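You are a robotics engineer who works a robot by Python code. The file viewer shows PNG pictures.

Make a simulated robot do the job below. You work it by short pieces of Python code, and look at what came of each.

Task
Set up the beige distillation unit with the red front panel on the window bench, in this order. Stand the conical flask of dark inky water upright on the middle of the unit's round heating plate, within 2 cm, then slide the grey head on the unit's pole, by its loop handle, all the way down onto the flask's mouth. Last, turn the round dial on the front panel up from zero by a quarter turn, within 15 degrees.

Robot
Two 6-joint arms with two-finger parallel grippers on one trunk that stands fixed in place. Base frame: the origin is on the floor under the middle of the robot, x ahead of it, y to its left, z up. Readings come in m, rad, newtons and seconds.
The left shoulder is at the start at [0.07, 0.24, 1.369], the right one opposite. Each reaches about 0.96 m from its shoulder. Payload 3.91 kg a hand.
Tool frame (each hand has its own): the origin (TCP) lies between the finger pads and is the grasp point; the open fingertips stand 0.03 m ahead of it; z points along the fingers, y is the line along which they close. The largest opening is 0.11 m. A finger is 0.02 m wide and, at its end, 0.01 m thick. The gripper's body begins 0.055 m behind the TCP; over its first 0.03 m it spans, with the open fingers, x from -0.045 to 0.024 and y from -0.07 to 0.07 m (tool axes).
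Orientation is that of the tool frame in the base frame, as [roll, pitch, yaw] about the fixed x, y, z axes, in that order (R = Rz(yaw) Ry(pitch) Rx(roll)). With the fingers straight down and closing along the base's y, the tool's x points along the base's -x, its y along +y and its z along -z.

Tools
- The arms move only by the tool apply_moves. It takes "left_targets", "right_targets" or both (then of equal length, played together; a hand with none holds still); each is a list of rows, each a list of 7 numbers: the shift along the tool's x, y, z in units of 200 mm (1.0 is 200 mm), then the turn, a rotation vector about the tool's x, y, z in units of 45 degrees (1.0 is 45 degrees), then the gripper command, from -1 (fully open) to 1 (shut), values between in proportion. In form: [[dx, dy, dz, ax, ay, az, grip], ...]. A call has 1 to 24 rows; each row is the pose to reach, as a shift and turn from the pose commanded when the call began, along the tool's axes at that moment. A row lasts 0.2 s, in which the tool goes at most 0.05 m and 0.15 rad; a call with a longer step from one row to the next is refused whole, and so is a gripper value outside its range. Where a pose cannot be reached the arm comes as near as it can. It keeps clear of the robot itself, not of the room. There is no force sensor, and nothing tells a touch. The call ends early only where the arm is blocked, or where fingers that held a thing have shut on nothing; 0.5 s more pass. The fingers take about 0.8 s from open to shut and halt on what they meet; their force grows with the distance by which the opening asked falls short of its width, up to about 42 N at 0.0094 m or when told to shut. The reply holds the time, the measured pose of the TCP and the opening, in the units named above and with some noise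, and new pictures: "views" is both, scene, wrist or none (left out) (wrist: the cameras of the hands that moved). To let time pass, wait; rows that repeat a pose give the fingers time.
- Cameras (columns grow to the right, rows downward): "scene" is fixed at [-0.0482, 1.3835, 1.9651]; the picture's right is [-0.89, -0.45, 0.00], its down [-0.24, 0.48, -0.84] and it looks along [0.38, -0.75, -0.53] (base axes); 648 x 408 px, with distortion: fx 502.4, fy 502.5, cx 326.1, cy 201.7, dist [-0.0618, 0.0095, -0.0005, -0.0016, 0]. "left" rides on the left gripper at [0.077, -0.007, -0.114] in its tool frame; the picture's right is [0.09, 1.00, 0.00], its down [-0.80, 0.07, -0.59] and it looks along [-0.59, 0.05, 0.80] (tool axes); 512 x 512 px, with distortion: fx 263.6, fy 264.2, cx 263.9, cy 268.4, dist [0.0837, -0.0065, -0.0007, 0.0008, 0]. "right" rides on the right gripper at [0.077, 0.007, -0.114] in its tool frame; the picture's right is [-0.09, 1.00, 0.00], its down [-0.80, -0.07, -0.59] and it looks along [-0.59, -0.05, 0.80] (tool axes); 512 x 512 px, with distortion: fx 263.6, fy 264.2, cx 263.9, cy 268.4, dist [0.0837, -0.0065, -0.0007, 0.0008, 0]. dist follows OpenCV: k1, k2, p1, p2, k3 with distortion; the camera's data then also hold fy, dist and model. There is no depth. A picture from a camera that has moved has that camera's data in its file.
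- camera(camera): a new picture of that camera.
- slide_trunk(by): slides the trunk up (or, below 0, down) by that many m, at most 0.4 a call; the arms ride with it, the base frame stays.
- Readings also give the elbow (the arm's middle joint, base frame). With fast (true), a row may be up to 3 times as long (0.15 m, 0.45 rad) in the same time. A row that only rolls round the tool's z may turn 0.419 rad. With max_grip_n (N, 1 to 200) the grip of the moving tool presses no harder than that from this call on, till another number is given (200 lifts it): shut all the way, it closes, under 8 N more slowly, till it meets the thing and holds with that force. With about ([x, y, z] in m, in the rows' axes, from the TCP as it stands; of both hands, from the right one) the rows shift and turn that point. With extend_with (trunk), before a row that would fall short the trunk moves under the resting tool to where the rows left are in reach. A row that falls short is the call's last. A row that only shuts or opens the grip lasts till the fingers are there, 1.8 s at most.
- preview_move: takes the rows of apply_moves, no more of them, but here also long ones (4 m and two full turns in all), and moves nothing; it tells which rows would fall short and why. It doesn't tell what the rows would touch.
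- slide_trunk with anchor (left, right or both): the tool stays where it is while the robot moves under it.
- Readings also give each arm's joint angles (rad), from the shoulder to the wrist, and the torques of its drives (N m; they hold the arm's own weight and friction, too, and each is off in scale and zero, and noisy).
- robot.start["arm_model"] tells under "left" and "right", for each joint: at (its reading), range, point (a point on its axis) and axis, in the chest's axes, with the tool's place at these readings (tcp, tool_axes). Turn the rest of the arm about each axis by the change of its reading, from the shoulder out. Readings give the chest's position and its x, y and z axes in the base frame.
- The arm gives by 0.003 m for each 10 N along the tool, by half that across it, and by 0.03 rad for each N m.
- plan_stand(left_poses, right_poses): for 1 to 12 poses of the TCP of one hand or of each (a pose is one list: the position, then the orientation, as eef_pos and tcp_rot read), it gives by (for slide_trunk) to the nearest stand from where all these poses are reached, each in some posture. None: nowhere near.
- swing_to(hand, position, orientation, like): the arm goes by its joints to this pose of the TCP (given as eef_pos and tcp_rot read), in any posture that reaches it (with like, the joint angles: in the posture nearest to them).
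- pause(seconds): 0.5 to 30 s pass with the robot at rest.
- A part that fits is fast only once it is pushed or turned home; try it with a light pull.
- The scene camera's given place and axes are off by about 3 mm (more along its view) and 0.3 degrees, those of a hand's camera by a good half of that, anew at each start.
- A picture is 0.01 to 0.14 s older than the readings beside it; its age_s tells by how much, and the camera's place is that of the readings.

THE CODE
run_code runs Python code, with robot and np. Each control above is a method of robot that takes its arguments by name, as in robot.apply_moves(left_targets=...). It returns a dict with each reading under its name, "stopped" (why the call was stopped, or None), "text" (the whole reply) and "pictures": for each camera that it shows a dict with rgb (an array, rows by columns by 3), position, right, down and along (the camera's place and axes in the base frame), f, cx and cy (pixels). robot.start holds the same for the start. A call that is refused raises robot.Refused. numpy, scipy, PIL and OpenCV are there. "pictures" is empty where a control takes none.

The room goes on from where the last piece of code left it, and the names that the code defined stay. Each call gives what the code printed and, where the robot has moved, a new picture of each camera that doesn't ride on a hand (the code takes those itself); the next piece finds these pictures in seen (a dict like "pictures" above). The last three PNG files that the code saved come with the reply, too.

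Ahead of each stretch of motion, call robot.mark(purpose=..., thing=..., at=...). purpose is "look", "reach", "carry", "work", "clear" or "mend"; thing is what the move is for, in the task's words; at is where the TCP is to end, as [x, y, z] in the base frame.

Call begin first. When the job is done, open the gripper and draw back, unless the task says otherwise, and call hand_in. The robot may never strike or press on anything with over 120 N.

Request:
begin()

```text
The code runs in /workdir/runs/start0.
time_s: 0.0
left_eef_pos: [0.4151, 0.516, 1.4938]
left_tcp_rot: [3.14, 0.0, 3.141]
left_gripper_width: 0.1099
left_joint angles: [0.12, 2.349, 0.0, 1.684, 2.358, -1.611, 0.08]
left_joint torques: [6.27, 17.3, 1.98, -3.91, 0.22, -0.06, 0.66]
left_elbow: [0.0526, 0.5286, 1.6554]
right_eef_pos: [0.3523, -0.5274, 1.4394]
right_tcp_rot: [-3.141, -0.002, -3.141]
right_gripper_width: 0.1099
right_joint angles: [0.45, 1.944, 0.0, 1.904, 2.066, -1.88, 0.326]
right_joint torques: [7.19, 17.28, -2.1, -4.05, 0.12, -0.11, -0.01]
right_elbow: [0.0238, -0.6226, 1.5129]
trunk travel left (down, up): [-0.864, 0.076]
chest position: [0.0023, -0.0012, 1.3682]
chest axes: [[1.0, 0.0, -0.0014], [0.0, 1.0, 0.0002], [0.0014, -0.0002, 1.0]]
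at 0 s; pictures: scene
```

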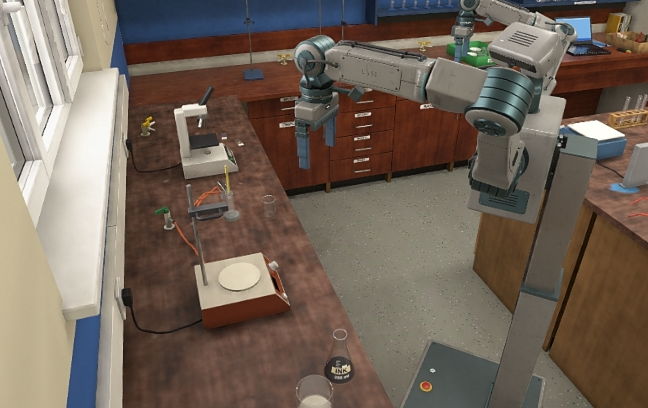

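```python
import cv2, json
from PIL import Image
print({k:(v if k not in('pictures','text') else None) for k,v in robot.start.items()})
P={}
for c in ['scene','left','right']:
    r=robot.camera(camera=c)
    p=r['pictures'][c]; P[c]=p
    print(c,{k:v for k,v in p.items() if k!='rgb'})
    im=Image.fromarray(p['rgb']); im=im.resize((im.width*2,im.height*2),Image.LANCZOS); im.save(c+'.png')
```

```text
{'stopped': None, 'text': None, 'time_s': 0.0, 'left_eef_pos': [0.4151, 0.516, 1.4938], 'left_tcp_rot': [3.14, 0.0, 3.141], 'left_gripper_width': 0.1099, 'left_joint angles': [0.12, 2.349, 0.0, 1.684, 2.358, -1.611, 0.08], 'left_joint torques': [6.27, 17.3, 1.98, -3.91, 0.22, -0.06, 0.66], 'left_elbow': [0.0526, 0.5286, 1.6554], 'right_eef_pos': [0.3523, -0.5274, 1.4394], 'right_tcp_rot': [-3.141, -0.002, -3.141], 'right_gripper_width': 0.1099, 'right_joint angles': [0.45, 1.944, 0.0, 1.904, 2.066, -1.88, 0.326], 'right_joint torques': [7.19, 17.28, -2.1, -4.05, 0.12, -0.11, -0.01], 'right_elbow': [0.0238, -0.6226, 1.5129], 'trunk travel left (down, up)': [-0.864, 0.076], 'chest position': [0.0023, -0.0012, 1.3682], 'chest axes': [[1.0, 0.0, -0.0014], [0.0, 1.0, 0.0002], [0.0014, -0.0002, 1.0]], 'pictures': None, 'arm_model': {'left': {'at': [0.1206, 2.34991, 0.0, 1.68424, 2.35707, -1.61007, 0.08098], 'range': [[-1.15192, 2.96706], [-0.40143, 2.56563], [0.0, 0.0], [0.03491, 2.51327], [-2.86234, 2.86234], [-2.00713, 2.00713], [-3.00197, 3.00197]], 'point': [[0.068, 0.1661, 0.0007], [0.068, 0.2403, 0.0007], [0.0575, 0.3278, 0.0865], [0.0528, 0.5321, 0.289], [0.1681, 0.537, 0.308], [0.4119, 0.5172, 0.3183], [0.412, 0.5172, 0.2633]], 'axis': [[0.0, -1.0, 0.0002], [0.9926, 0.0, 0.1218], [0.0, 0.0, 0.0], [0.0867, 0.7025, -0.7064], [-0.9959, 0.0806, -0.0421], [-0.0807, -0.9967,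 0.0009], [-0.0027, 0.0011, 1.0]], 'slides': [False, False, False, False, False, False, False], 'tcp': [0.4124, 0.517, 0.1283], 'tool_axes': [[-1.0, -0.0002, -0.0027], [-0.0002, 1.0, -0.0011], [0.0027, -0.0011, -1.0]]}, 'right': {'at': [0.45099, 1.9436, 0.0, 1.90503, 2.06577, -1.87972, 0.32638], 'range': [[-1.15192, 2.96706], [-0.40143, 2.56563], [0.0, 0.0], [0.03491, 2.51327], [-2.86234, 2.86234], [-2.00713, 2.00713], [-3.00197, 3.00197]], 'point': [[0.068, -0.1655, 0.0008], [0.068, -0.2397, 0.0008], [0.0484, -0.3542, 0.0412], [0.0207, -0.6215, 0.144], [0.1275, -0.6039, 0.1882], [0.3483, -0.5291, 0.263], [0.3484, -0.5291, 0.208]], 'axis': [[0.0, -1.0, 0.0002], [-0.8994, -0.0001, -0.4372], [0.0, 0.0, 0.0], [-0.4072, 0.3645, 0.8375], [0.9019, 0.3055, 0.3055], [0.3206, -0.9472, 0.0009], [0.0018, -0.0003, -1.0]], 'slides': [False, False, False, False, False, False, False], 'tcp': [0.3486, -0.5292, 0.073], 'tool_axes': [[-1.0, 0.0, -0.0018], [0.0, 1.0, -0.0003], [0.0018, -0.0003, -1.0]]}}}
scene {'position': array([-0.0482,  1.3835,  1.9651]), 'right': array([-0.8915, -0.453 ,  0.    ]), 'down': array([-0.2423,  0.4768, -0.845 ]), 'along': array([ 0.3828, -0.7533, -0.5348]), 'f': 502.4, 'cx': 326.1, 'cy': 201.7, 'fy': 502.5, 'dist': array([-0.0618,  0.0095, -0.0005, -0.0016,  0.    ]), 'model': 'radial', 'age_s': 0.045}
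left {'position': array([0.3407, 0.5101, 1.6087]), 'right': array([-0.0875,  0.9962, -0.0019]), 'down': array([0.8008, 0.0715, 0.5947]), 'along': array([ 0.5926,  0.0505, -0.8039]), 'f': 263.6, 'cx': 263.9, 'cy': 268.4, 'fy': 264.2, 'dist': array([ 0.0837, -0.0065, -0.0007,  0.0008,  0.    ]), 'model': 'radial', 'age_s': 0.048}
right {'position': array([ 0.2769, -0.5222,  1.5542]), 'right': array([0.0877, 0.9961, 0.0011]), 'down': array([ 0.8021, -0.0713,  0.5928]), 'along': array([ 0.5906, -0.0511, -0.8053]), 'f': 263.6, 'cx': 263.9, 'cy': 268.4, 'fy': 264.2, 'dist': array([ 0.0837, -0.0065, -0.0007,  0.0008,  0.    ]), 'model': 'radial', 'age_s': 0.049}
at 0 s; pictures: scene.png, left.png, right.png
```

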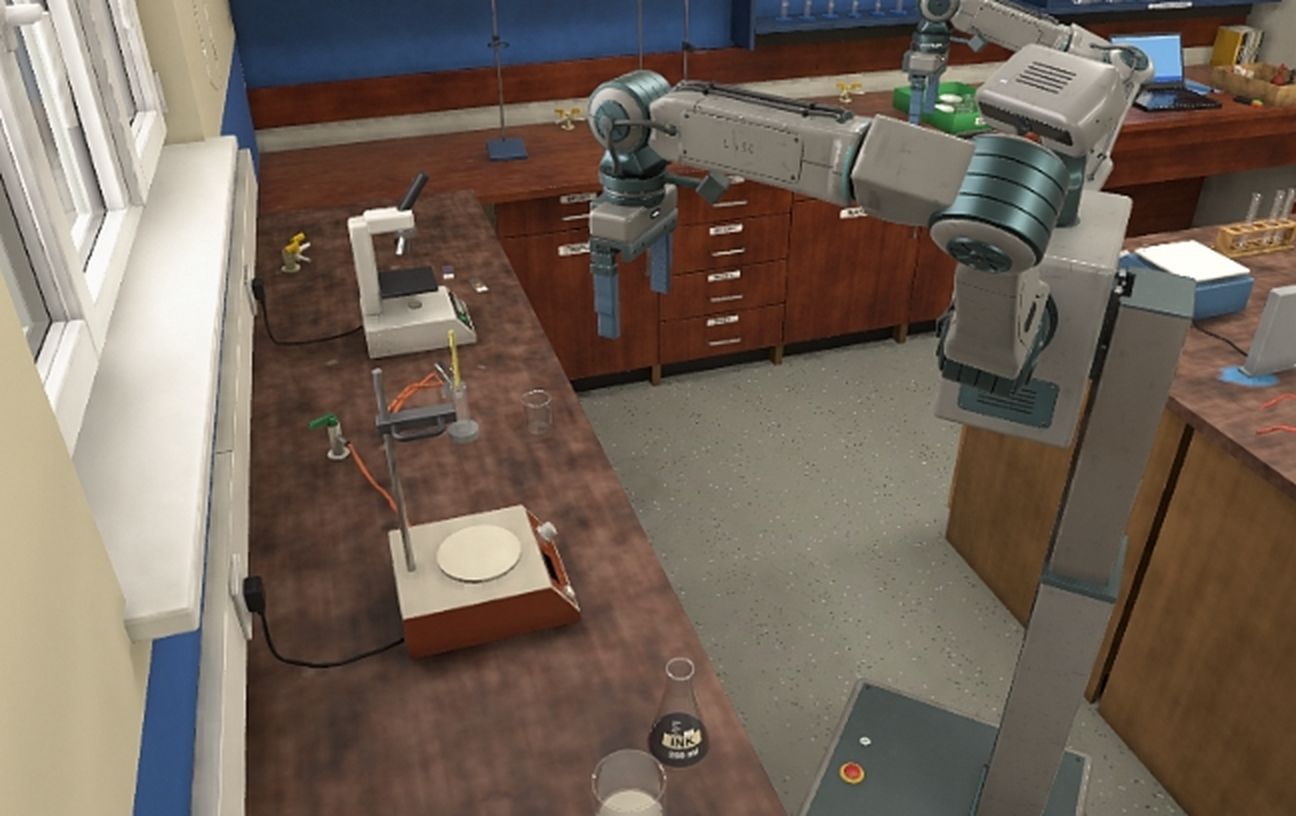

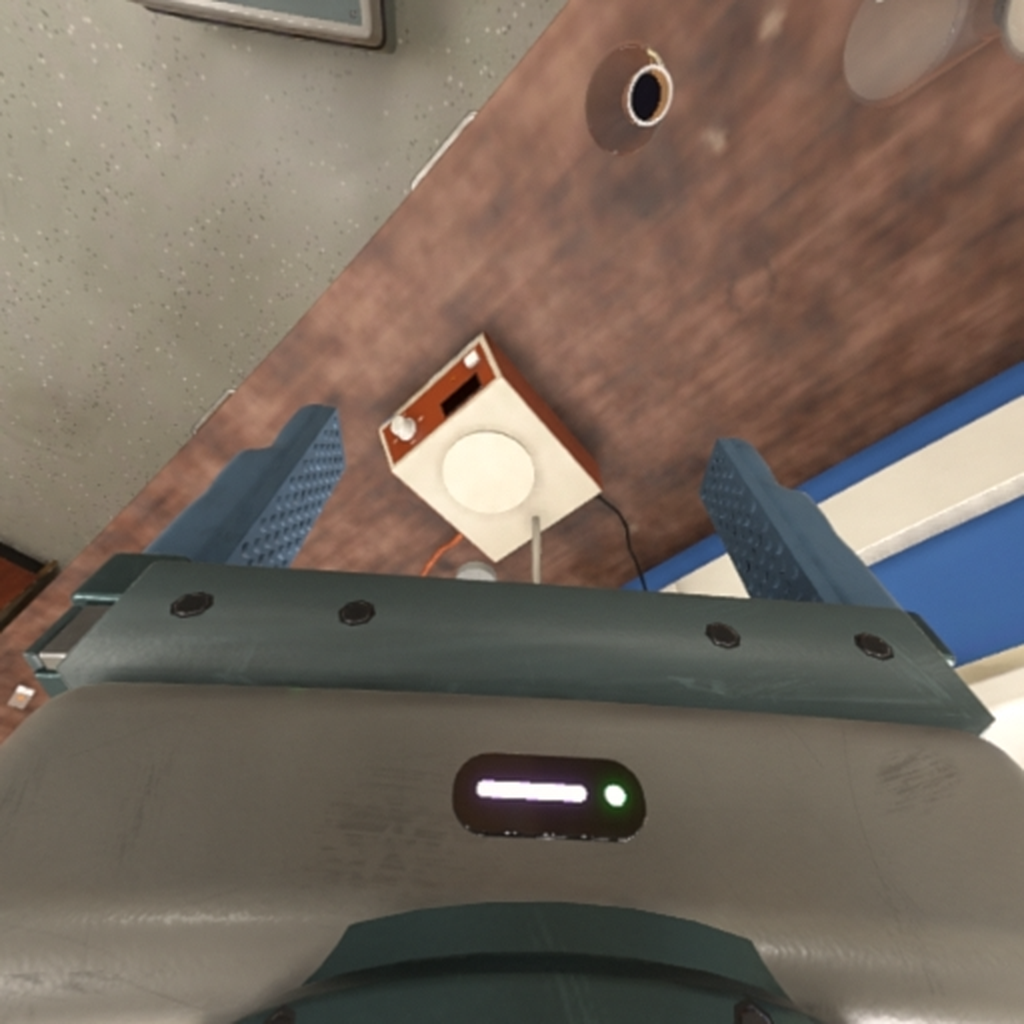

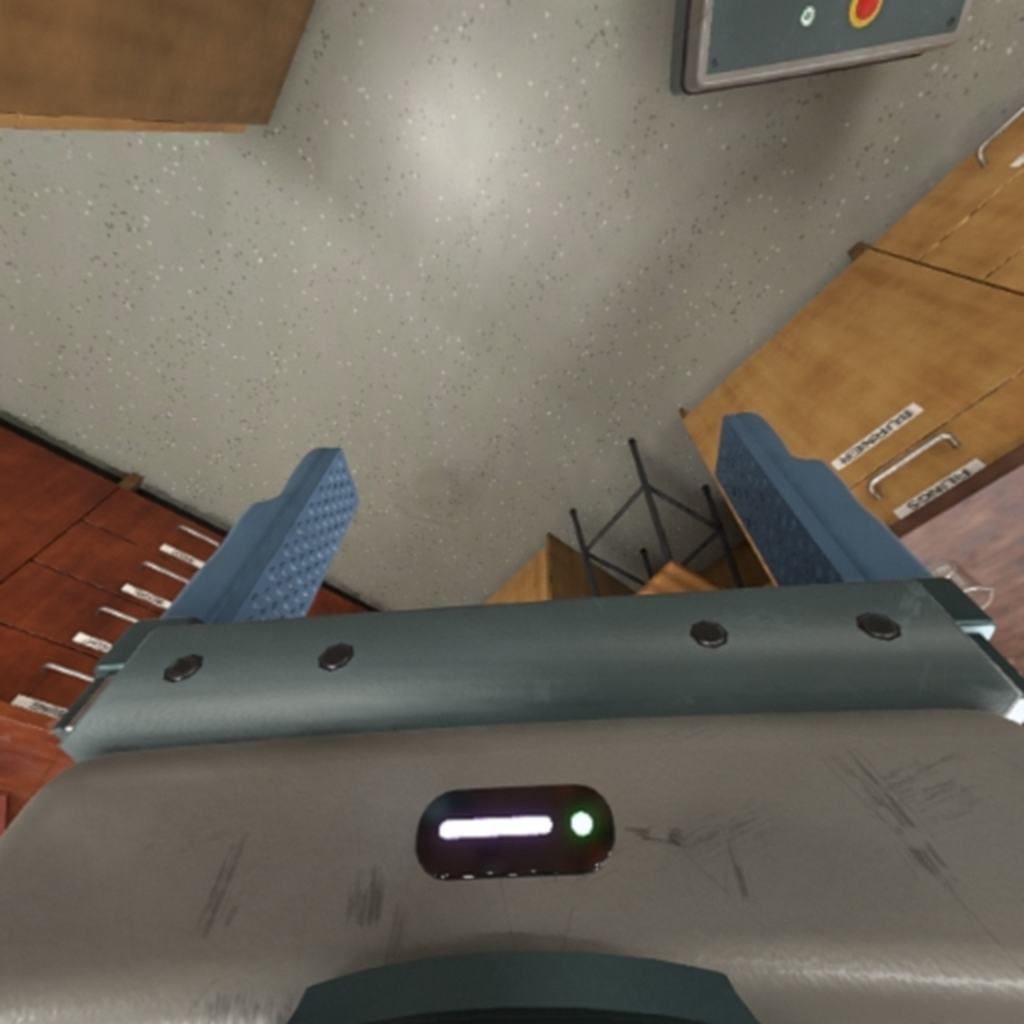

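```python
from PIL import ImageDraw
from scipy.spatial.transform import Rotation as Rot
def Kof(p): return np.array([[p['f'],0,p['cx']],[0,p.get('fy',p['f']),p['cy']],[0,0,1.]])
def Rof(p):
    M=np.array([p['right'],p['down'],p['along']]).T
    U,S,Vt=np.linalg.svd(M); return U@Vt
def ray(p,uv):
    n=cv2.undistortPoints(np.array([[uv]],float),Kof(p),np.array(p['dist'],float))[0,0]
    d=Rof(p)@np.array([n[0],n[1],1.]); return np.array(p['position']),d/np.linalg.norm(d)
def proj(p,X):
    X=np.atleast_2d(np.array(X,float)); Xc=(X-p['position'])@Rof(p)
    uv,_=cv2.projectPoints(Xc,np.zeros(3),np.zeros(3),Kof(p),np.array(p['dist'],float)); return uv[:,0]
def tri(*obs):
    A=np.zeros((3,3));b=np.zeros(3);rs=[]
    for p,uv in obs:
        o,d=ray(p,uv);M=np.eye(3)-np.outer(d,d);A+=M;b+=M@o;rs.append((o,M))
    X=np.linalg.solve(A,b); return X,[round(float(np.linalg.norm(M@(X-o))),4) for o,M in rs]
def onz(p,uv,z):
    o,d=ray(p,uv); return o+d*(z-o[2])/d[2]
def crop(p,box,s,name,pts=None,grid=10,rgb=None):
    x0,y0,x1,y1=box
    im=Image.fromarray(p['rgb'] if rgb is None else rgb).crop(box).resize(((x1-x0)*s,(y1-y0)*s),Image.BICUBIC)
    d=ImageDraw.Draw(im)
    for x in range((x0//grid+1)*grid,x1,grid):
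        X=(x-x0+.5)*s; d.line([X,0,X,6],fill='yellow'); d.text((X-8,7),str(x),fill='yellow')
    for y in range((y0//grid+1)*grid,y1,grid):
        Y=(y-y0+.5)*s; d.line([0,Y,6,Y],fill='yellow'); d.text((8,Y-5),str(y),fill='yellow')
    if pts is not None:
        for u,v in pts:
            X=(u-x0+.5)*s;Y=(v-y0+.5)*s; d.ellipse([X-1.5,Y-1.5,X+1.5,Y+1.5],fill='lime')
    im.save(name)
def avg(c,n=8):
    ps=[robot.camera(camera=c)['pictures'][c] for _ in range(n)]
    p=dict(ps[-1]); p['rgb']=np.mean([q['rgb'].astype(float) for q in ps],0).round().astype(np.uint8)
    for k in('position','right','down','along'): p[k]=np.mean([q[k] for q in ps],0)
    return p
S0=avg('scene');L0=avg('left')
crop(S0,(165,155,305,335),7,'a.png')
crop(S0,(280,310,380,408),9,'b.png')
crop(L0,(170,150,330,310),7,'c.png')
```

```text
at 0 s; pictures: a.png, b.png, c.png
```

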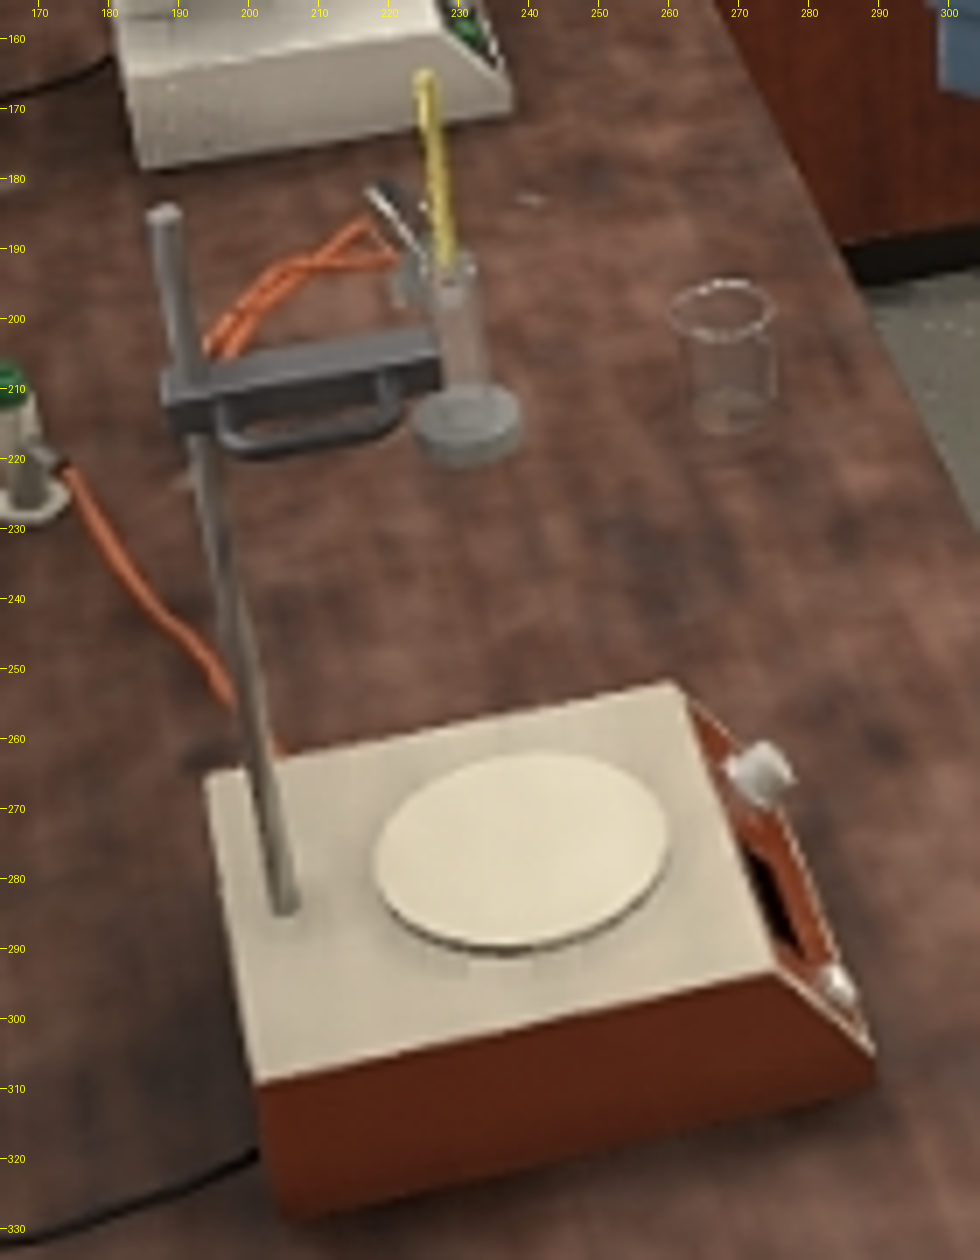

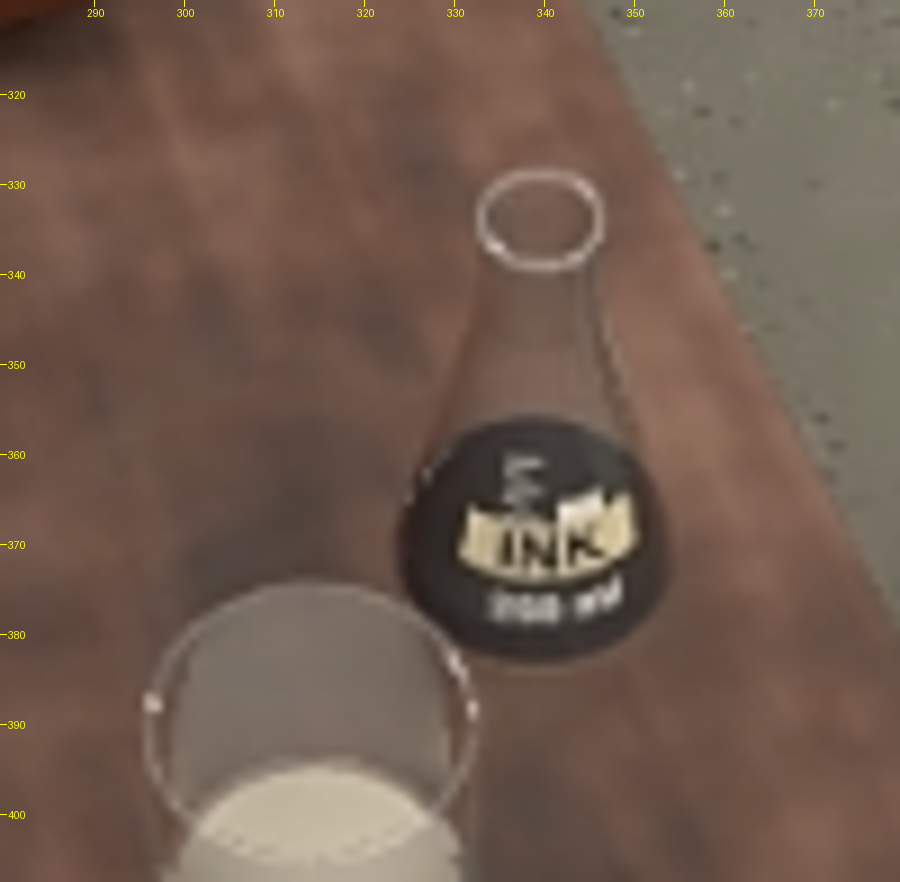

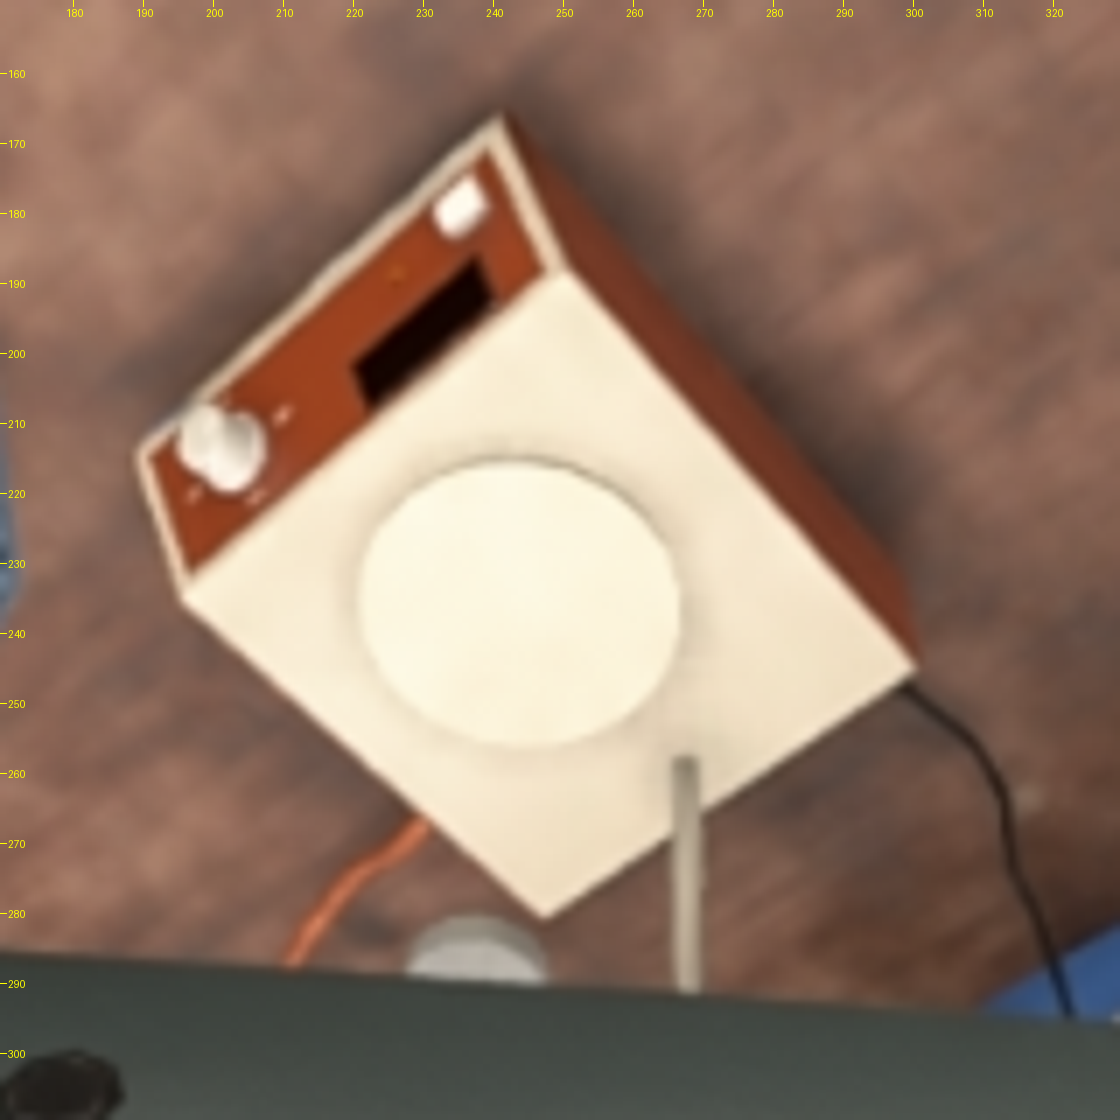

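```python
np.set_printoptions(precision=4,suppress=True)
def cs(x,y): return (165+x/7-.5,155+y/7-.5)
def cl(x,y): return (170+x/7-.5,150+y/7-.5)
pairs={'FL':((776,968),(565,268)),'FR':((673,681),(181,598)),'BL':((256,1084),(918,668)),'BR':((204,777),(545,919)),
'FLlow':((876,1050),(500,117)),'plate':((521,850),(519,604)),'pole':((286,908),(684,765)),'btn':((838,985),(460,206)),'dial':((772,764),(202,438))}
T={}
for k,(a,b) in pairs.items():
    T[k],e=tri((S0,cs(*a)),(L0,cl(*b))); print(k,T[k],e)
crop(L0,(280,10,360,90),11,'a.png')
crop(S0,(255,245,300,315),16,'b.png',grid=5)
crop(L0,(185,195,225,235),24,'c.png',grid=5)
```

```text
FL [0.5664 0.4955 0.9805] [0.0009, 0.0009]
FR [0.7073 0.3558 0.9813] [0.0008, 0.0008]
BL [0.7145 0.6442 0.9786] [0.0008, 0.0008]
BR [0.8567 0.503  0.9773] [0.0009, 0.0009]
FLlow [0.5364 0.4686 0.9243] [0.0002, 0.0002]
plate [0.698  0.4854 0.9834] [0.0003, 0.0003]
pole [0.7691 0.5561 0.9786] [0.0007, 0.0007]
btn [0.5625 0.456  0.94  ] [0.0007, 0.0007]
dial [0.6514 0.363  0.9588] [0.0005, 0.0005]
at 0 s; pictures: a.png, b.png, c.png
```

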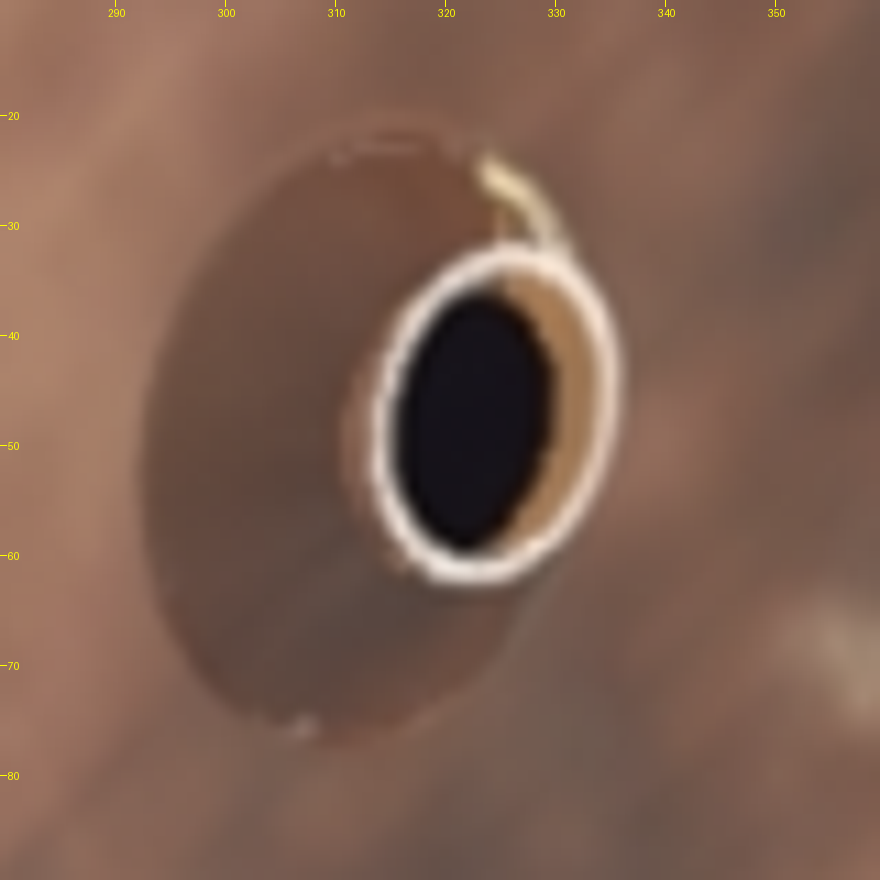

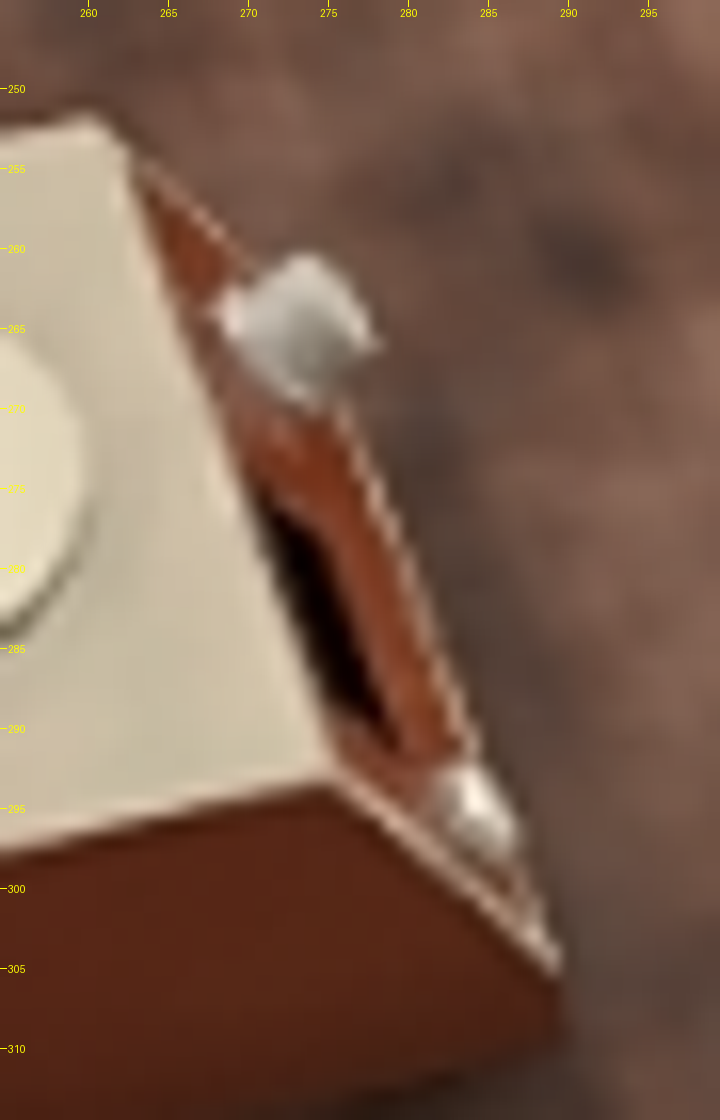

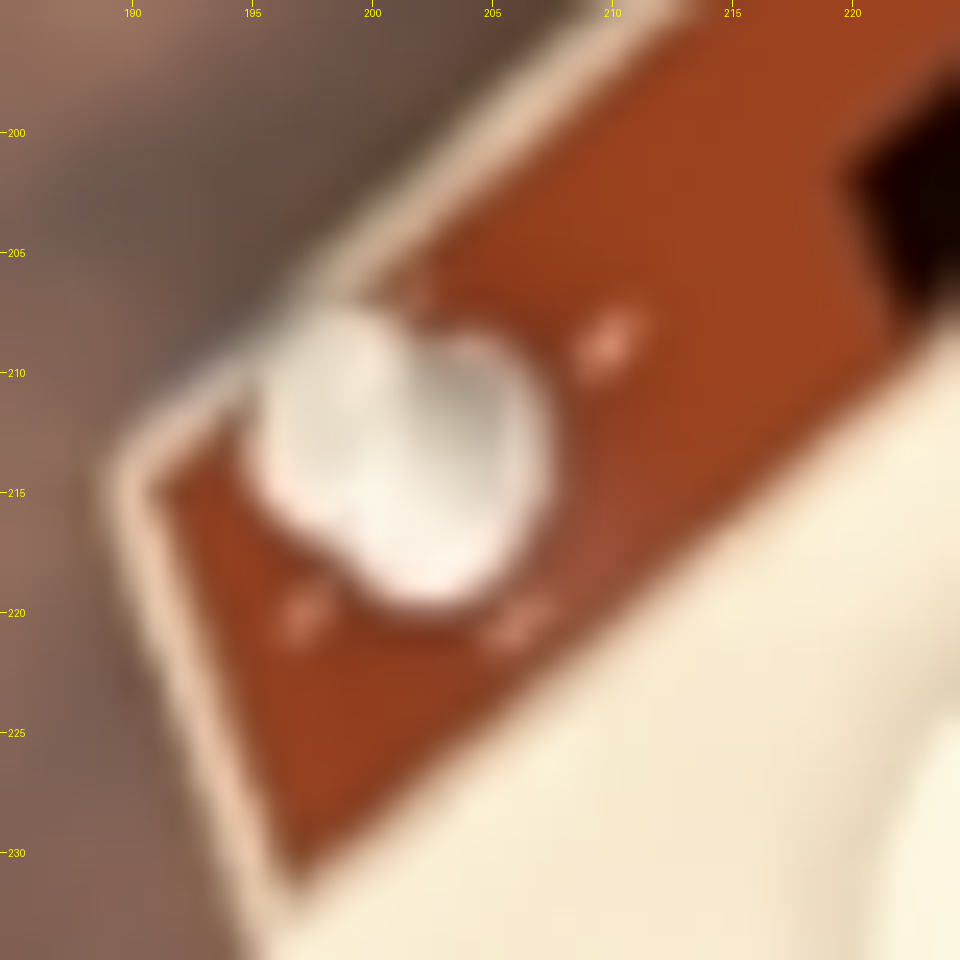

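```python
mouth,e=tri((S0,(280+540/9-.5,310+219/9-.5)),(L0,(280+497/11-.5,10+415/11-.5)));print('mouth',mouth,e)
b=np.array([1,1,0])/2**.5; l=np.array([-1,1,0])/2**.5; Z=np.array([0,0,1.])
plate=T['plate']
def U(X): d=np.array(X)-plate; return np.array([d@b,d@l,X[2]])
def W(bb,ll,z): return np.array([*(plate+bb*b+ll*l)[:2],z])
def onplane(p,uv,X0,n):
    o,d=ray(p,uv); return o+d*((X0-o)@n)/(d@n)
for k in T: print(k,U(T[k]))
print('mouth',U(mouth))
# vertical edges to get the bench height
def onvert(p,uv,X):
    o,d=ray(p,uv); t=((X-o)[:2]@d[:2])/(d[:2]@d[:2]); return o+t*d
print('bench',onvert(S0,cs(285,1225),T['BL']),onvert(S0,cs(878,1085),T['FLlow']))
print('flask base',onvert(S0,(280+535/9-.5,310+555/9-.5),mouth))
for uv in [(478,219),(603,219),(540,170),(540,270)]: print('rim',np.linalg.norm((onz(S0,(280+uv[0]/9-.5,310+uv[1]/9-.5),mouth[2])-mouth)[:2]))
for uv in [(396,550),(672,550),(535,668)]: print('base',np.linalg.norm((onz(S0,(280+uv[0]/9-.5,310+uv[1]/9-.5),0.91)-mouth)[:2]))
print('poletop',U(onvert(S0,cs(163,213),T['pole'])),'arm top at pole',U(onvert(S0,cs(193,378),T['pole'])))
print('cap top',U(onvert(S0,cs(467,413),plate)),'cap bottom',U(onvert(S0,cs(468,435),plate)),'therm top',U(onvert(S0,cs(425,75),plate)))
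print('cap',U(tri((S0,cs(468,435)),(L0,cl(478,965)))[0]))
for z in (1.24,1.25,1.26,1.27):
    print(z,[U(onz(S0,cs(*q),z)) for q in [(222,408),(232,445),(255,452),(370,428),(392,415),(386,378)]])
print('beaker',U(onz(S0,cs(728,415),.9)))
print('bigbeaker',[U(onz(S0,(280+311/9-.5,310+722/9-.5),z)) for z in (1.0,1.04,1.08)])
print('bench edge',U(onz(S0,cs(715,0),.9)),U(onz(S0,(380,379),.9)))
crop(S0,(180,160,245,228),14,'a.png',grid=5)
crop(L0,(400,0,512,80),8,'b.png')
```

```text
mouth [0.3124 0.6037 1.0403] [0.001, 0.001]
FL [-0.0859  0.1002  0.9805]
FR [-0.085  -0.0982  0.9813]
BL [0.124  0.1006 0.9786]
BR [ 0.1247 -0.0998  0.9773]
FLlow [-0.1261  0.1024  0.9243]
plate [0.     0.     0.9834]
pole [ 0.1003 -0.0003  0.9786]
btn [-0.1165  0.075   0.94  ]
dial [-0.1195 -0.0537  0.9588]
mouth [-0.189   0.3563  1.0403]
bench [0.7135 0.6432 0.8986] [0.5365 0.4687 0.9042]
flask base [0.3108 0.603  0.9012]
rim 0.01578976505123553
rim 0.018102602407505542
rim 0.017859180791887756
rim 0.018271925295816276
base 0.038647483577780174
base 0.0411563215678553
base 0.04615087280485921
poletop [ 0.1011 -0.0003  1.3149] arm top at pole [ 0.1004 -0.0003  1.2426]
cap top [ 0.0003 -0.      1.2063] cap bottom [ 0.001  -0.0001  1.1961] therm top [ 0.0008 -0.0001  1.3554]
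cap [0.0009 0.0012 1.1966]
1.24 [array([0.092 , 0.0198, 1.24  ]), array([0.091, 0.046, 1.24 ]), array([0.0834, 0.0533, 1.24  ]), array([0.0409, 0.0504, 1.24  ]), array([0.0319, 0.0443, 1.24  ]), array([0.0305, 0.0182, 1.24  ])]
1.25 [array([0.0922, 0.0356, 1.25  ]), array([0.0912, 0.0614, 1.25  ]), array([0.0837, 0.0686, 1.25  ]), array([0.0419, 0.0658, 1.25  ]), array([0.033 , 0.0597, 1.25  ]), array([0.0316, 0.034 , 1.25  ])]
1.26 [array([0.0924, 0.0513, 1.26  ]), array([0.0914, 0.0768, 1.26  ]), array([0.084 , 0.0839, 1.26  ]), array([0.0428, 0.0811, 1.26  ]), array([0.034 , 0.0751, 1.26  ]), array([0.0327, 0.0498, 1.26  ])]
1.27 [array([0.0926, 0.0671, 1.27  ]), array([0.0916, 0.0922, 1.27  ]), array([0.0844, 0.0992, 1.27  ]), array([0.0437, 0.0965, 1.27  ]), array([0.0351, 0.0905, 1.27  ]), array([0.0337, 0.0656, 1.27  ])]
beaker [-0.1784 -0.4233  0.9   ]
bigbeaker [array([-0.0922,  0.4633,  1.    ]), array([-0.0839,  0.4923,  1.04  ]), array([-0.0756,  0.5213,  1.08  ])]
bench edge [-0.2785 -0.914   0.9   ] [-0.2826  0.4125  0.9   ]
at 0 s; pictures: a.png, b.png
```

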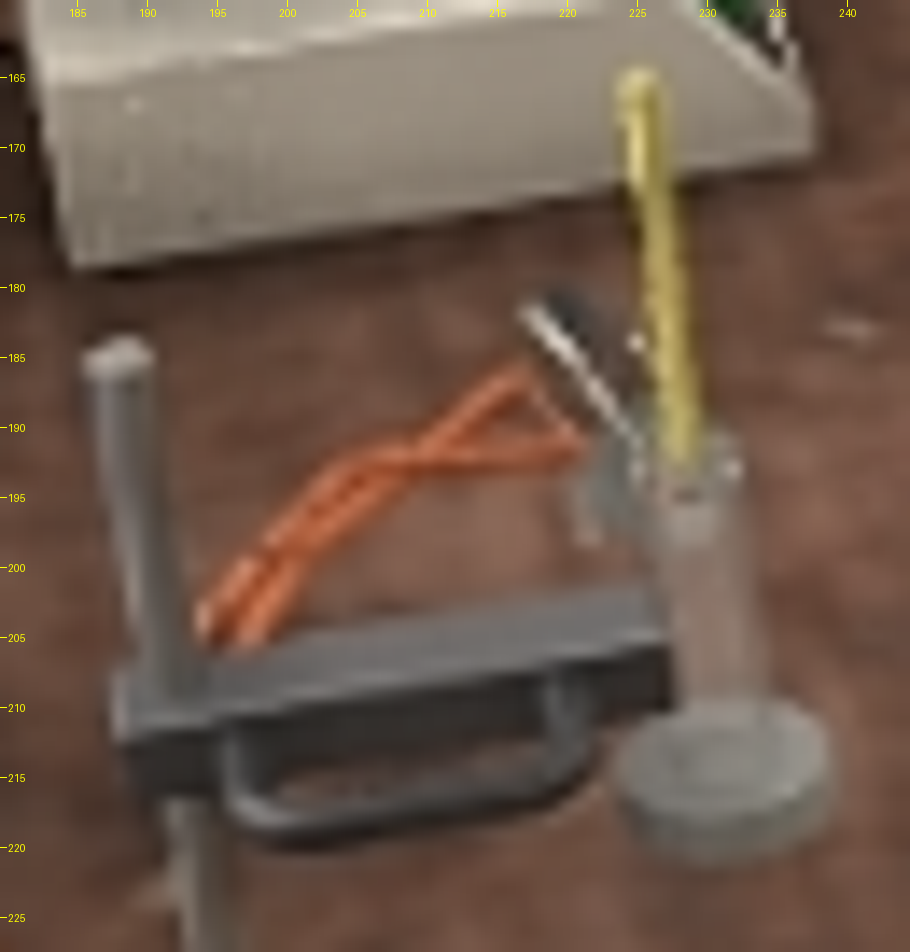

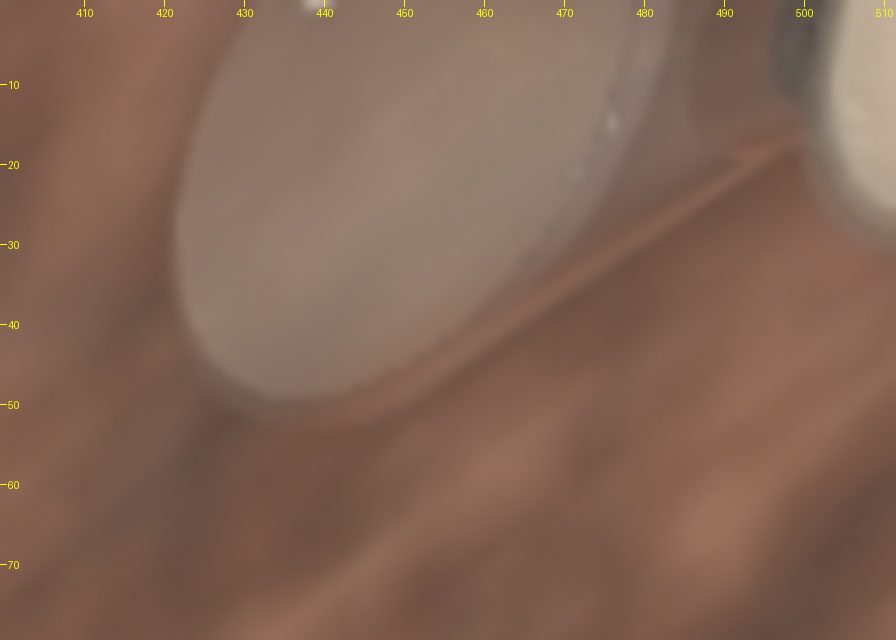

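```python
from scipy.optimize import least_squares
AM=robot.start['arm_model']['left']
q0=np.array(robot.start['left_joint angles'])
chest=np.array(robot.start['chest position']); CA=np.array(robot.start['chest axes']).T
def fk(q,dz=0,full=False):
    R=np.eye(3);t=np.zeros(3);pts=[]
    for i in range(7):
        a=np.array(AM['axis'][i]);p=np.array(AM['point'][i]);pts.append(R@p+t)
        if np.linalg.norm(a)<.5: continue
        Ri=Rot.from_rotvec(a/np.linalg.norm(a)*(q[i]-AM['at'][i])).as_matrix()
        t=t+R@(p-Ri@p);R=R@Ri
    c=chest+[0,0,dz]
    pos=c+CA@(R@np.array(AM['tcp'])+t); Rt=CA@R@np.array(AM['tool_axes']).T
    if full: return pos,Rt,np.array([c+CA@p for p in pts])
    return pos,Rt
idx=[0,1,3,4,5,6]; lo=np.array(AM['range'])[idx,0]; hi=np.array(AM['range'])[idx,1]
def ik(pos,R,qi,dz=0):
    def f(x):
        q=np.zeros(7);q[idx]=x;p,Rt=fk(q,dz)
        return np.r_[p-pos,0.2*Rot.from_matrix(Rt@R.T).as_rotvec()]
    s=least_squares(f,np.clip(np.array(qi)[idx],lo+1e-4,hi-1e-4),bounds=(lo,hi)); q=np.zeros(7);q[idx]=s.x
    return q,np.linalg.norm(s.fun)
def allik(pos,R,dz=0,n=25):
    rng=np.random.default_rng(0);out=[]
    for _ in range(n):
        qi=np.zeros(7);qi[idx]=rng.uniform(lo,hi);q,e=ik(pos,R,qi,dz)
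        if e<1e-3 and not any(np.abs(q-o).max()<.02 for o in out): out.append(q)
    return out
def ori(yaw,pitch,roll=0):
    # approach heading yaw, pitch below horizontal, roll 0 = camera below
    y,p=np.radians([yaw,pitch]); z=np.array([np.cos(y)*np.cos(p),np.sin(y)*np.cos(p),-np.sin(p)])
    yy=np.array([-np.sin(y),np.cos(y),0]); x=np.cross(yy,z)
    return np.array([x,yy,z]).T@Rot.from_euler('z',roll,degrees=True).as_matrix()
print(fk(q0,full=True))
F=np.array([0.312,0.6035,1.02])
def show(n,pos,R,dz=0):
    print(n)
    for q in allik(pos,R,dz,n=14):
        pts=fk(q,dz,True)[2]; print('    ',q.round(2),'elbow',pts[3].round(2),'wrist',pts[5].round(2))
for yaw in (0,20,45):
    show(f'pick {yaw}',F,ori(yaw,20)); show(f'place {yaw}',W(0,0,1.104),ori(yaw,20))
for roll in (90,-90): show(f'handle {roll}',W(.06,.05,1.233),ori(-45,0,roll))
for roll in (-90,-45,0,45,90): show(f'dial {roll}',T['dial'],ori(45,36,roll))
```

```text
(array([0.4148, 0.5157, 1.4956]), array([[-1.    ,  0.0008, -0.0001],
       [ 0.0008,  1.    , -0.0027],
       [ 0.0001, -0.0027, -1.    ]]), array([[0.0703, 0.1649, 1.3688],
       [0.0703, 0.2391, 1.3689],
       [0.06  , 0.3267, 1.4546],
       [0.0557, 0.5311, 1.657 ],
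       [0.171 , 0.536 , 1.6758],
       [0.4149, 0.5162, 1.6856],
       [0.4148, 0.5162, 1.6306]]))
pick 0
place 0
     [ 0.27  0.67  0.    1.66  0.6  -0.69  0.09] elbow [0.17 0.49 1.06] wrist [0.52 0.49 1.17]
pick 20
place 20
     [ 0.3   0.51  0.    1.72  0.01 -0.88  0.51] elbow [0.2  0.44 1.03] wrist [0.53 0.42 1.17]
pick 45
place 45
     [ 0.41  0.3   0.    1.65  2.61  1.15 -2.36] elbow [0.24 0.36 1.02] wrist [0.57 0.36 1.17]
     [ 0.41  0.3   0.    1.65 -0.53 -1.15  0.78] elbow [0.24 0.36 1.02] wrist [0.57 0.36 1.17]
handle 90
     [ 0.65  0.84  0.    1.02 -1.01  1.21  0.26] elbow [0.25 0.54 1.16] wrist [0.57 0.7  1.23]
     [ 0.65  0.84  0.    1.02  2.13 -1.21 -2.89] elbow [0.25 0.54 1.16] wrist [0.57 0.7  1.23]
handle -90
     [ 0.65  0.84  0.    1.02 -1.01  1.21 -2.89] elbow [0.25 0.54 1.16] wrist [0.57 0.7  1.23]
     [ 0.65  0.84  0.    1.02  2.13 -1.21  0.26] elbow [0.25 0.54 1.16] wrist [0.57 0.7  1.23]
dial -90
     [ 0.26  0.04  0.    1.63 -0.62 -1.2   2.38] elbow [0.19 0.25 0.98] wrist [0.54 0.25 1.07]
     [ 0.26  0.04  0.    1.63  2.52  1.2  -0.76] elbow [0.19 0.25 0.98] wrist [0.54 0.25 1.07]
dial -45
     [ 0.26  0.04  0.    1.63  2.52  1.2  -1.55] elbow [0.19 0.25 0.98] wrist [0.54 0.25 1.07]
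     [ 0.26  0.04  0.    1.63 -0.62 -1.2   1.59] elbow [0.19 0.25 0.98] wrist [0.54 0.25 1.07]
dial 0
     [ 0.26  0.04  0.    1.63  2.52  1.2  -2.33] elbow [0.19 0.25 0.98] wrist [0.54 0.25 1.07]
     [ 0.26  0.04  0.    1.63 -0.62 -1.2   0.81] elbow [0.19 0.25 0.98] wrist [0.54 0.25 1.07]
dial 45
     [ 0.26  0.04  0.    1.63 -0.62 -1.2   0.02] elbow [0.19 0.25 0.98] wrist [0.54 0.25 1.07]
dial 90
     [0.26 0.04 0.   1.63 2.52 1.2  2.38] elbow [0.19 0.25 0.98] wrist [0.54 0.25 1.07]
     [ 0.26  0.04  0.    1.63 -0.62 -1.2  -0.76] elbow [0.19 0.25 0.98] wrist [0.54 0.25 1.07]
at 0 s; pictures: none, as the robot has not moved
```

```python
import time
t=time.time()
for dz in (0.07,0,-0.1,-0.2):
  for pitch in (20,40):
    for yaw in (-20,0,20,45,70):
        s=allik(F,ori(yaw,pitch),dz,n=6)
        print(dz,pitch,yaw,[(q.round(2).tolist(),fk(q,dz,True)[2][3].round(2).tolist()) for q in s])
print(time.time()-t)
```

```text
0.07 20 -20 []
0.07 20 0 []
0.07 20 20 []
0.07 20 45 [([-0.92, 1.1, 0.0, 2.03, 2.44, 1.15, -1.02], [-0.07, 0.6, 1.31])]
0.07 20 70 [([-0.62, 0.82, 0.0, 2.03, 2.57, 1.47, -1.31], [-0.08, 0.54, 1.2])]
0.07 40 -20 []
0.07 40 0 []
0.07 40 20 []
0.07 40 45 []
0.07 40 70 []
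0 20 -20 []
0 20 0 []
0 20 20 []
0 20 45 []
0 20 70 [([-0.73, 1.14, 0.0, 2.19, 2.8, 1.67, -1.13], [-0.03, 0.61, 1.23])]
0 40 -20 []
0 40 0 []
0 40 20 []
0 40 45 []
0 40 70 []
-0.1 20 -20 []
-0.1 20 0 []
-0.1 20 20 []
-0.1 20 45 []
-0.1 20 70 []
-0.1 40 -20 []
-0.1 40 0 []
-0.1 40 20 []
-0.1 40 45 []
-0.1 40 70 []
-0.2 20 -20 []
-0.2 20 0 []
-0.2 20 20 []
-0.2 20 45 []
-0.2 20 70 []
-0.2 40 -20 []
-0.2 40 0 []
-0.2 40 20 []
-0.2 40 45 []
-0.2 40 70 []
8.732341766357422
at 0 s; pictures: none, as the robot has not moved
```

```python
seed=np.array([-0.7,1.0,0,2.15,-0.4,-1.5,2.0])
for dz in (0,0.05):
  for pitch in (5,12):
    for yaw in (50,60,70,80):
        R=ori(yaw,pitch); o=[]
        for p in (F-0.10*R[:,2]+[0,0,.02],F,F+[0,0,.03],F+[0.08,-0.05,.10]):
            q,e=ik(p,R,seed,dz); o.append((q[idx].round(2).tolist(),round(e,3)))
        print(dz,pitch,yaw,o)
def rpy(R): return Rot.from_matrix(R).as_euler('xyz').tolist()
R=ori(65,10)
r=robot.plan_stand(left_poses=[[*(F-0.1*R[:,2]),*rpy(R)],[*F,*rpy(R)],[*W(0,0,1.104),*rpy(ori(30,10))],[*W(.06,.05,1.233),*rpy(ori(-45,0,-90))],[*W(.06,.05,1.15),*rpy(ori(-45,0,-90))],[*T['dial'],*rpy(ori(45,36,0))]]);print(r['text'])
```

```text
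0 5 50 [([-1.06, 0.97, 2.34, -1.04, -1.53, 2.02], np.float64(0.0)), ([-0.94, 1.14, 2.11, -0.84, -1.44, 2.16], np.float64(0.0)), ([-1.15, 1.51, 2.18, -0.64, -1.72, 2.43], np.float64(0.001)), ([-0.64, 1.2, 2.31, -0.61, -1.56, 1.82], np.float64(0.0))]
0 5 60 [([-0.84, 0.72, 2.35, -1.03, -1.52, 1.75], np.float64(0.0)), ([-0.78, 0.99, 2.12, -0.8, -1.51, 1.98], np.float64(0.0)), ([-0.86, 1.17, 2.19, -0.69, -1.64, 2.07], np.float64(0.0)), ([-0.44, 0.93, 2.29, -0.68, -1.6, 1.54], np.float64(0.0))]
0 5 70 [([-0.65, 0.54, 2.32, -1.06, -1.58, 1.56], np.float64(0.0)), ([-0.64, 0.86, 2.1, -0.79, -1.61, 1.83], np.float64(0.0)), ([-0.69, 0.99, 2.17, -0.7, -1.71, 1.87], np.float64(0.0)), ([-0.3, 0.75, 2.25, -0.78, -1.69, 1.37], np.float64(0.0))]
0 5 80 [([-0.48, 0.42, 2.26, -1.13, -1.67, 1.42], np.float64(0.0)), ([-0.52, 0.77, 2.07, -0.81, -1.72, 1.73], np.float64(0.0)), ([-0.54, 0.87, 2.14, -0.73, -1.81, 1.73], np.float64(0.0)), ([-0.18, 0.63, 2.19, -0.89, -1.78, 1.26], np.float64(0.0))]
0 12 50 [([-1.15, 1.21, 2.42, -0.81, -1.69, 2.13], np.float64(0.004)), ([-1.07, 1.39, 2.16, -0.62, -1.53, 2.33], np.float64(0.0)), ([-1.15, 1.56, 2.21, -0.52, -1.7, 2.45], np.float64(0.014)), ([-0.78, 1.54, 2.35, -0.33, -1.67, 2.12], np.float64(0.0))]
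0 12 60 [([-0.88, 0.91, 2.43, -0.8, -1.65, 1.81], np.float64(0.0)), ([-0.84, 1.13, 2.17, -0.6, -1.55, 2.05], np.float64(0.0)), ([-1.03, 1.49, 2.23, -0.4, -1.74, 2.36], np.float64(0.0)), ([-0.44, 1.04, 2.32, -0.47, -1.67, 1.59], np.float64(0.0))]
0 12 70 [([-0.66, 0.67, 2.4, -0.85, -1.7, 1.55], np.float64(0.0)), ([-0.68, 0.97, 2.15, -0.59, -1.64, 1.88], np.float64(0.0)), ([-0.74, 1.14, 2.22, -0.47, -1.75, 1.98], np.float64(0.0)), ([-0.28, 0.82, 2.28, -0.59, -1.77, 1.39], np.float64(0.0))]
0 12 80 [([-0.47, 0.51, 2.34, -0.94, -1.79, 1.39], np.float64(0.0)), ([-0.54, 0.85, 2.12, -0.61, -1.76, 1.77], np.float64(0.0)), ([-0.56, 0.97, 2.18, -0.52, -1.85, 1.81], np.float64(0.0)), ([-0.16, 0.68, 2.22, -0.72, -1.87, 1.27], np.float64(0.0))]
0.05 5 50 [([-0.96, 0.74, 2.21, -1.15, -1.31, 1.98], np.float64(0.0)), ([-0.8, 0.88, 1.98, -1.0, -1.23, 2.07], np.float64(0.0)), ([-0.87, 1.02, 2.06, -0.91, -1.35, 2.11], np.float64(0.0)), ([-0.58, 0.92, 2.21, -0.77, -1.36, 1.69], np.float64(0.0))]
0.05 5 60 [([-0.8, 0.57, 2.21, -1.13, -1.37, 1.78], np.float64(0.0)), ([-0.69, 0.79, 1.99, -0.94, -1.34, 1.94], np.float64(0.0)), ([-0.74, 0.9, 2.07, -0.86, -1.43, 1.95], np.float64(0.0)), ([-0.44, 0.76, 2.19, -0.81, -1.46, 1.53], np.float64(0.0))]
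0.05 5 70 [([-0.64, 0.44, 2.18, -1.14, -1.46, 1.63], np.float64(0.0)), ([-0.59, 0.7, 1.97, -0.92, -1.47, 1.83], np.float64(0.0)), ([-0.62, 0.79, 2.05, -0.84, -1.55, 1.83], np.float64(0.0)), ([-0.32, 0.63, 2.15, -0.88, -1.57, 1.42], np.float64(0.0))]
0.05 5 80 [([-0.49, 0.35, 2.13, -1.18, -1.58, 1.53], np.float64(0.0)), ([-0.49, 0.64, 1.94, -0.91, -1.6, 1.76], np.float64(0.0)), ([-0.51, 0.71, 2.02, -0.85, -1.67, 1.73], np.float64(0.0)), ([-0.22, 0.54, 2.09, -0.96, -1.68, 1.35], np.float64(0.0))]
0.05 12 50 [([-1.02, 0.91, 2.29, -0.94, -1.41, 1.99], np.float64(0.0)), ([-0.85, 0.99, 2.04, -0.81, -1.25, 2.07], np.float64(0.0)), ([-0.95, 1.17, 2.11, -0.72, -1.39, 2.17], np.float64(0.0)), ([-0.6, 1.04, 2.25, -0.57, -1.42, 1.72], np.float64(0.0))]
0.05 12 60 [([-0.83, 0.7, 2.3, -0.92, -1.46, 1.76], np.float64(0.0)), ([-0.73, 0.88, 2.04, -0.76, -1.37, 1.93], np.float64(0.0)), ([-0.79, 1.01, 2.12, -0.67, -1.47, 1.98], np.float64(0.0)), ([-0.44, 0.84, 2.23, -0.62, -1.53, 1.53], np.float64(0.0))]
0.05 12 70 [([-0.65, 0.53, 2.27, -0.95, -1.55, 1.59], np.float64(0.0)), ([-0.61, 0.78, 2.03, -0.74, -1.49, 1.82], np.float64(0.0)), ([-0.65, 0.89, 2.1, -0.66, -1.58, 1.85], np.float64(0.0)), ([-0.31, 0.7, 2.19, -0.7, -1.64, 1.41], np.float64(0.0))]
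0.05 12 80 [([-0.49, 0.42, 2.22, -1.0, -1.67, 1.48], np.float64(0.0)), ([-0.5, 0.7, 1.99, -0.74, -1.63, 1.75], np.float64(0.0)), ([-0.52, 0.79, 2.07, -0.67, -1.71, 1.75], np.float64(0.0)), ([-0.2, 0.59, 2.13, -0.8, -1.76, 1.34], np.float64(0.0))]
by: 0.0
at 0 s; pictures: scene
```

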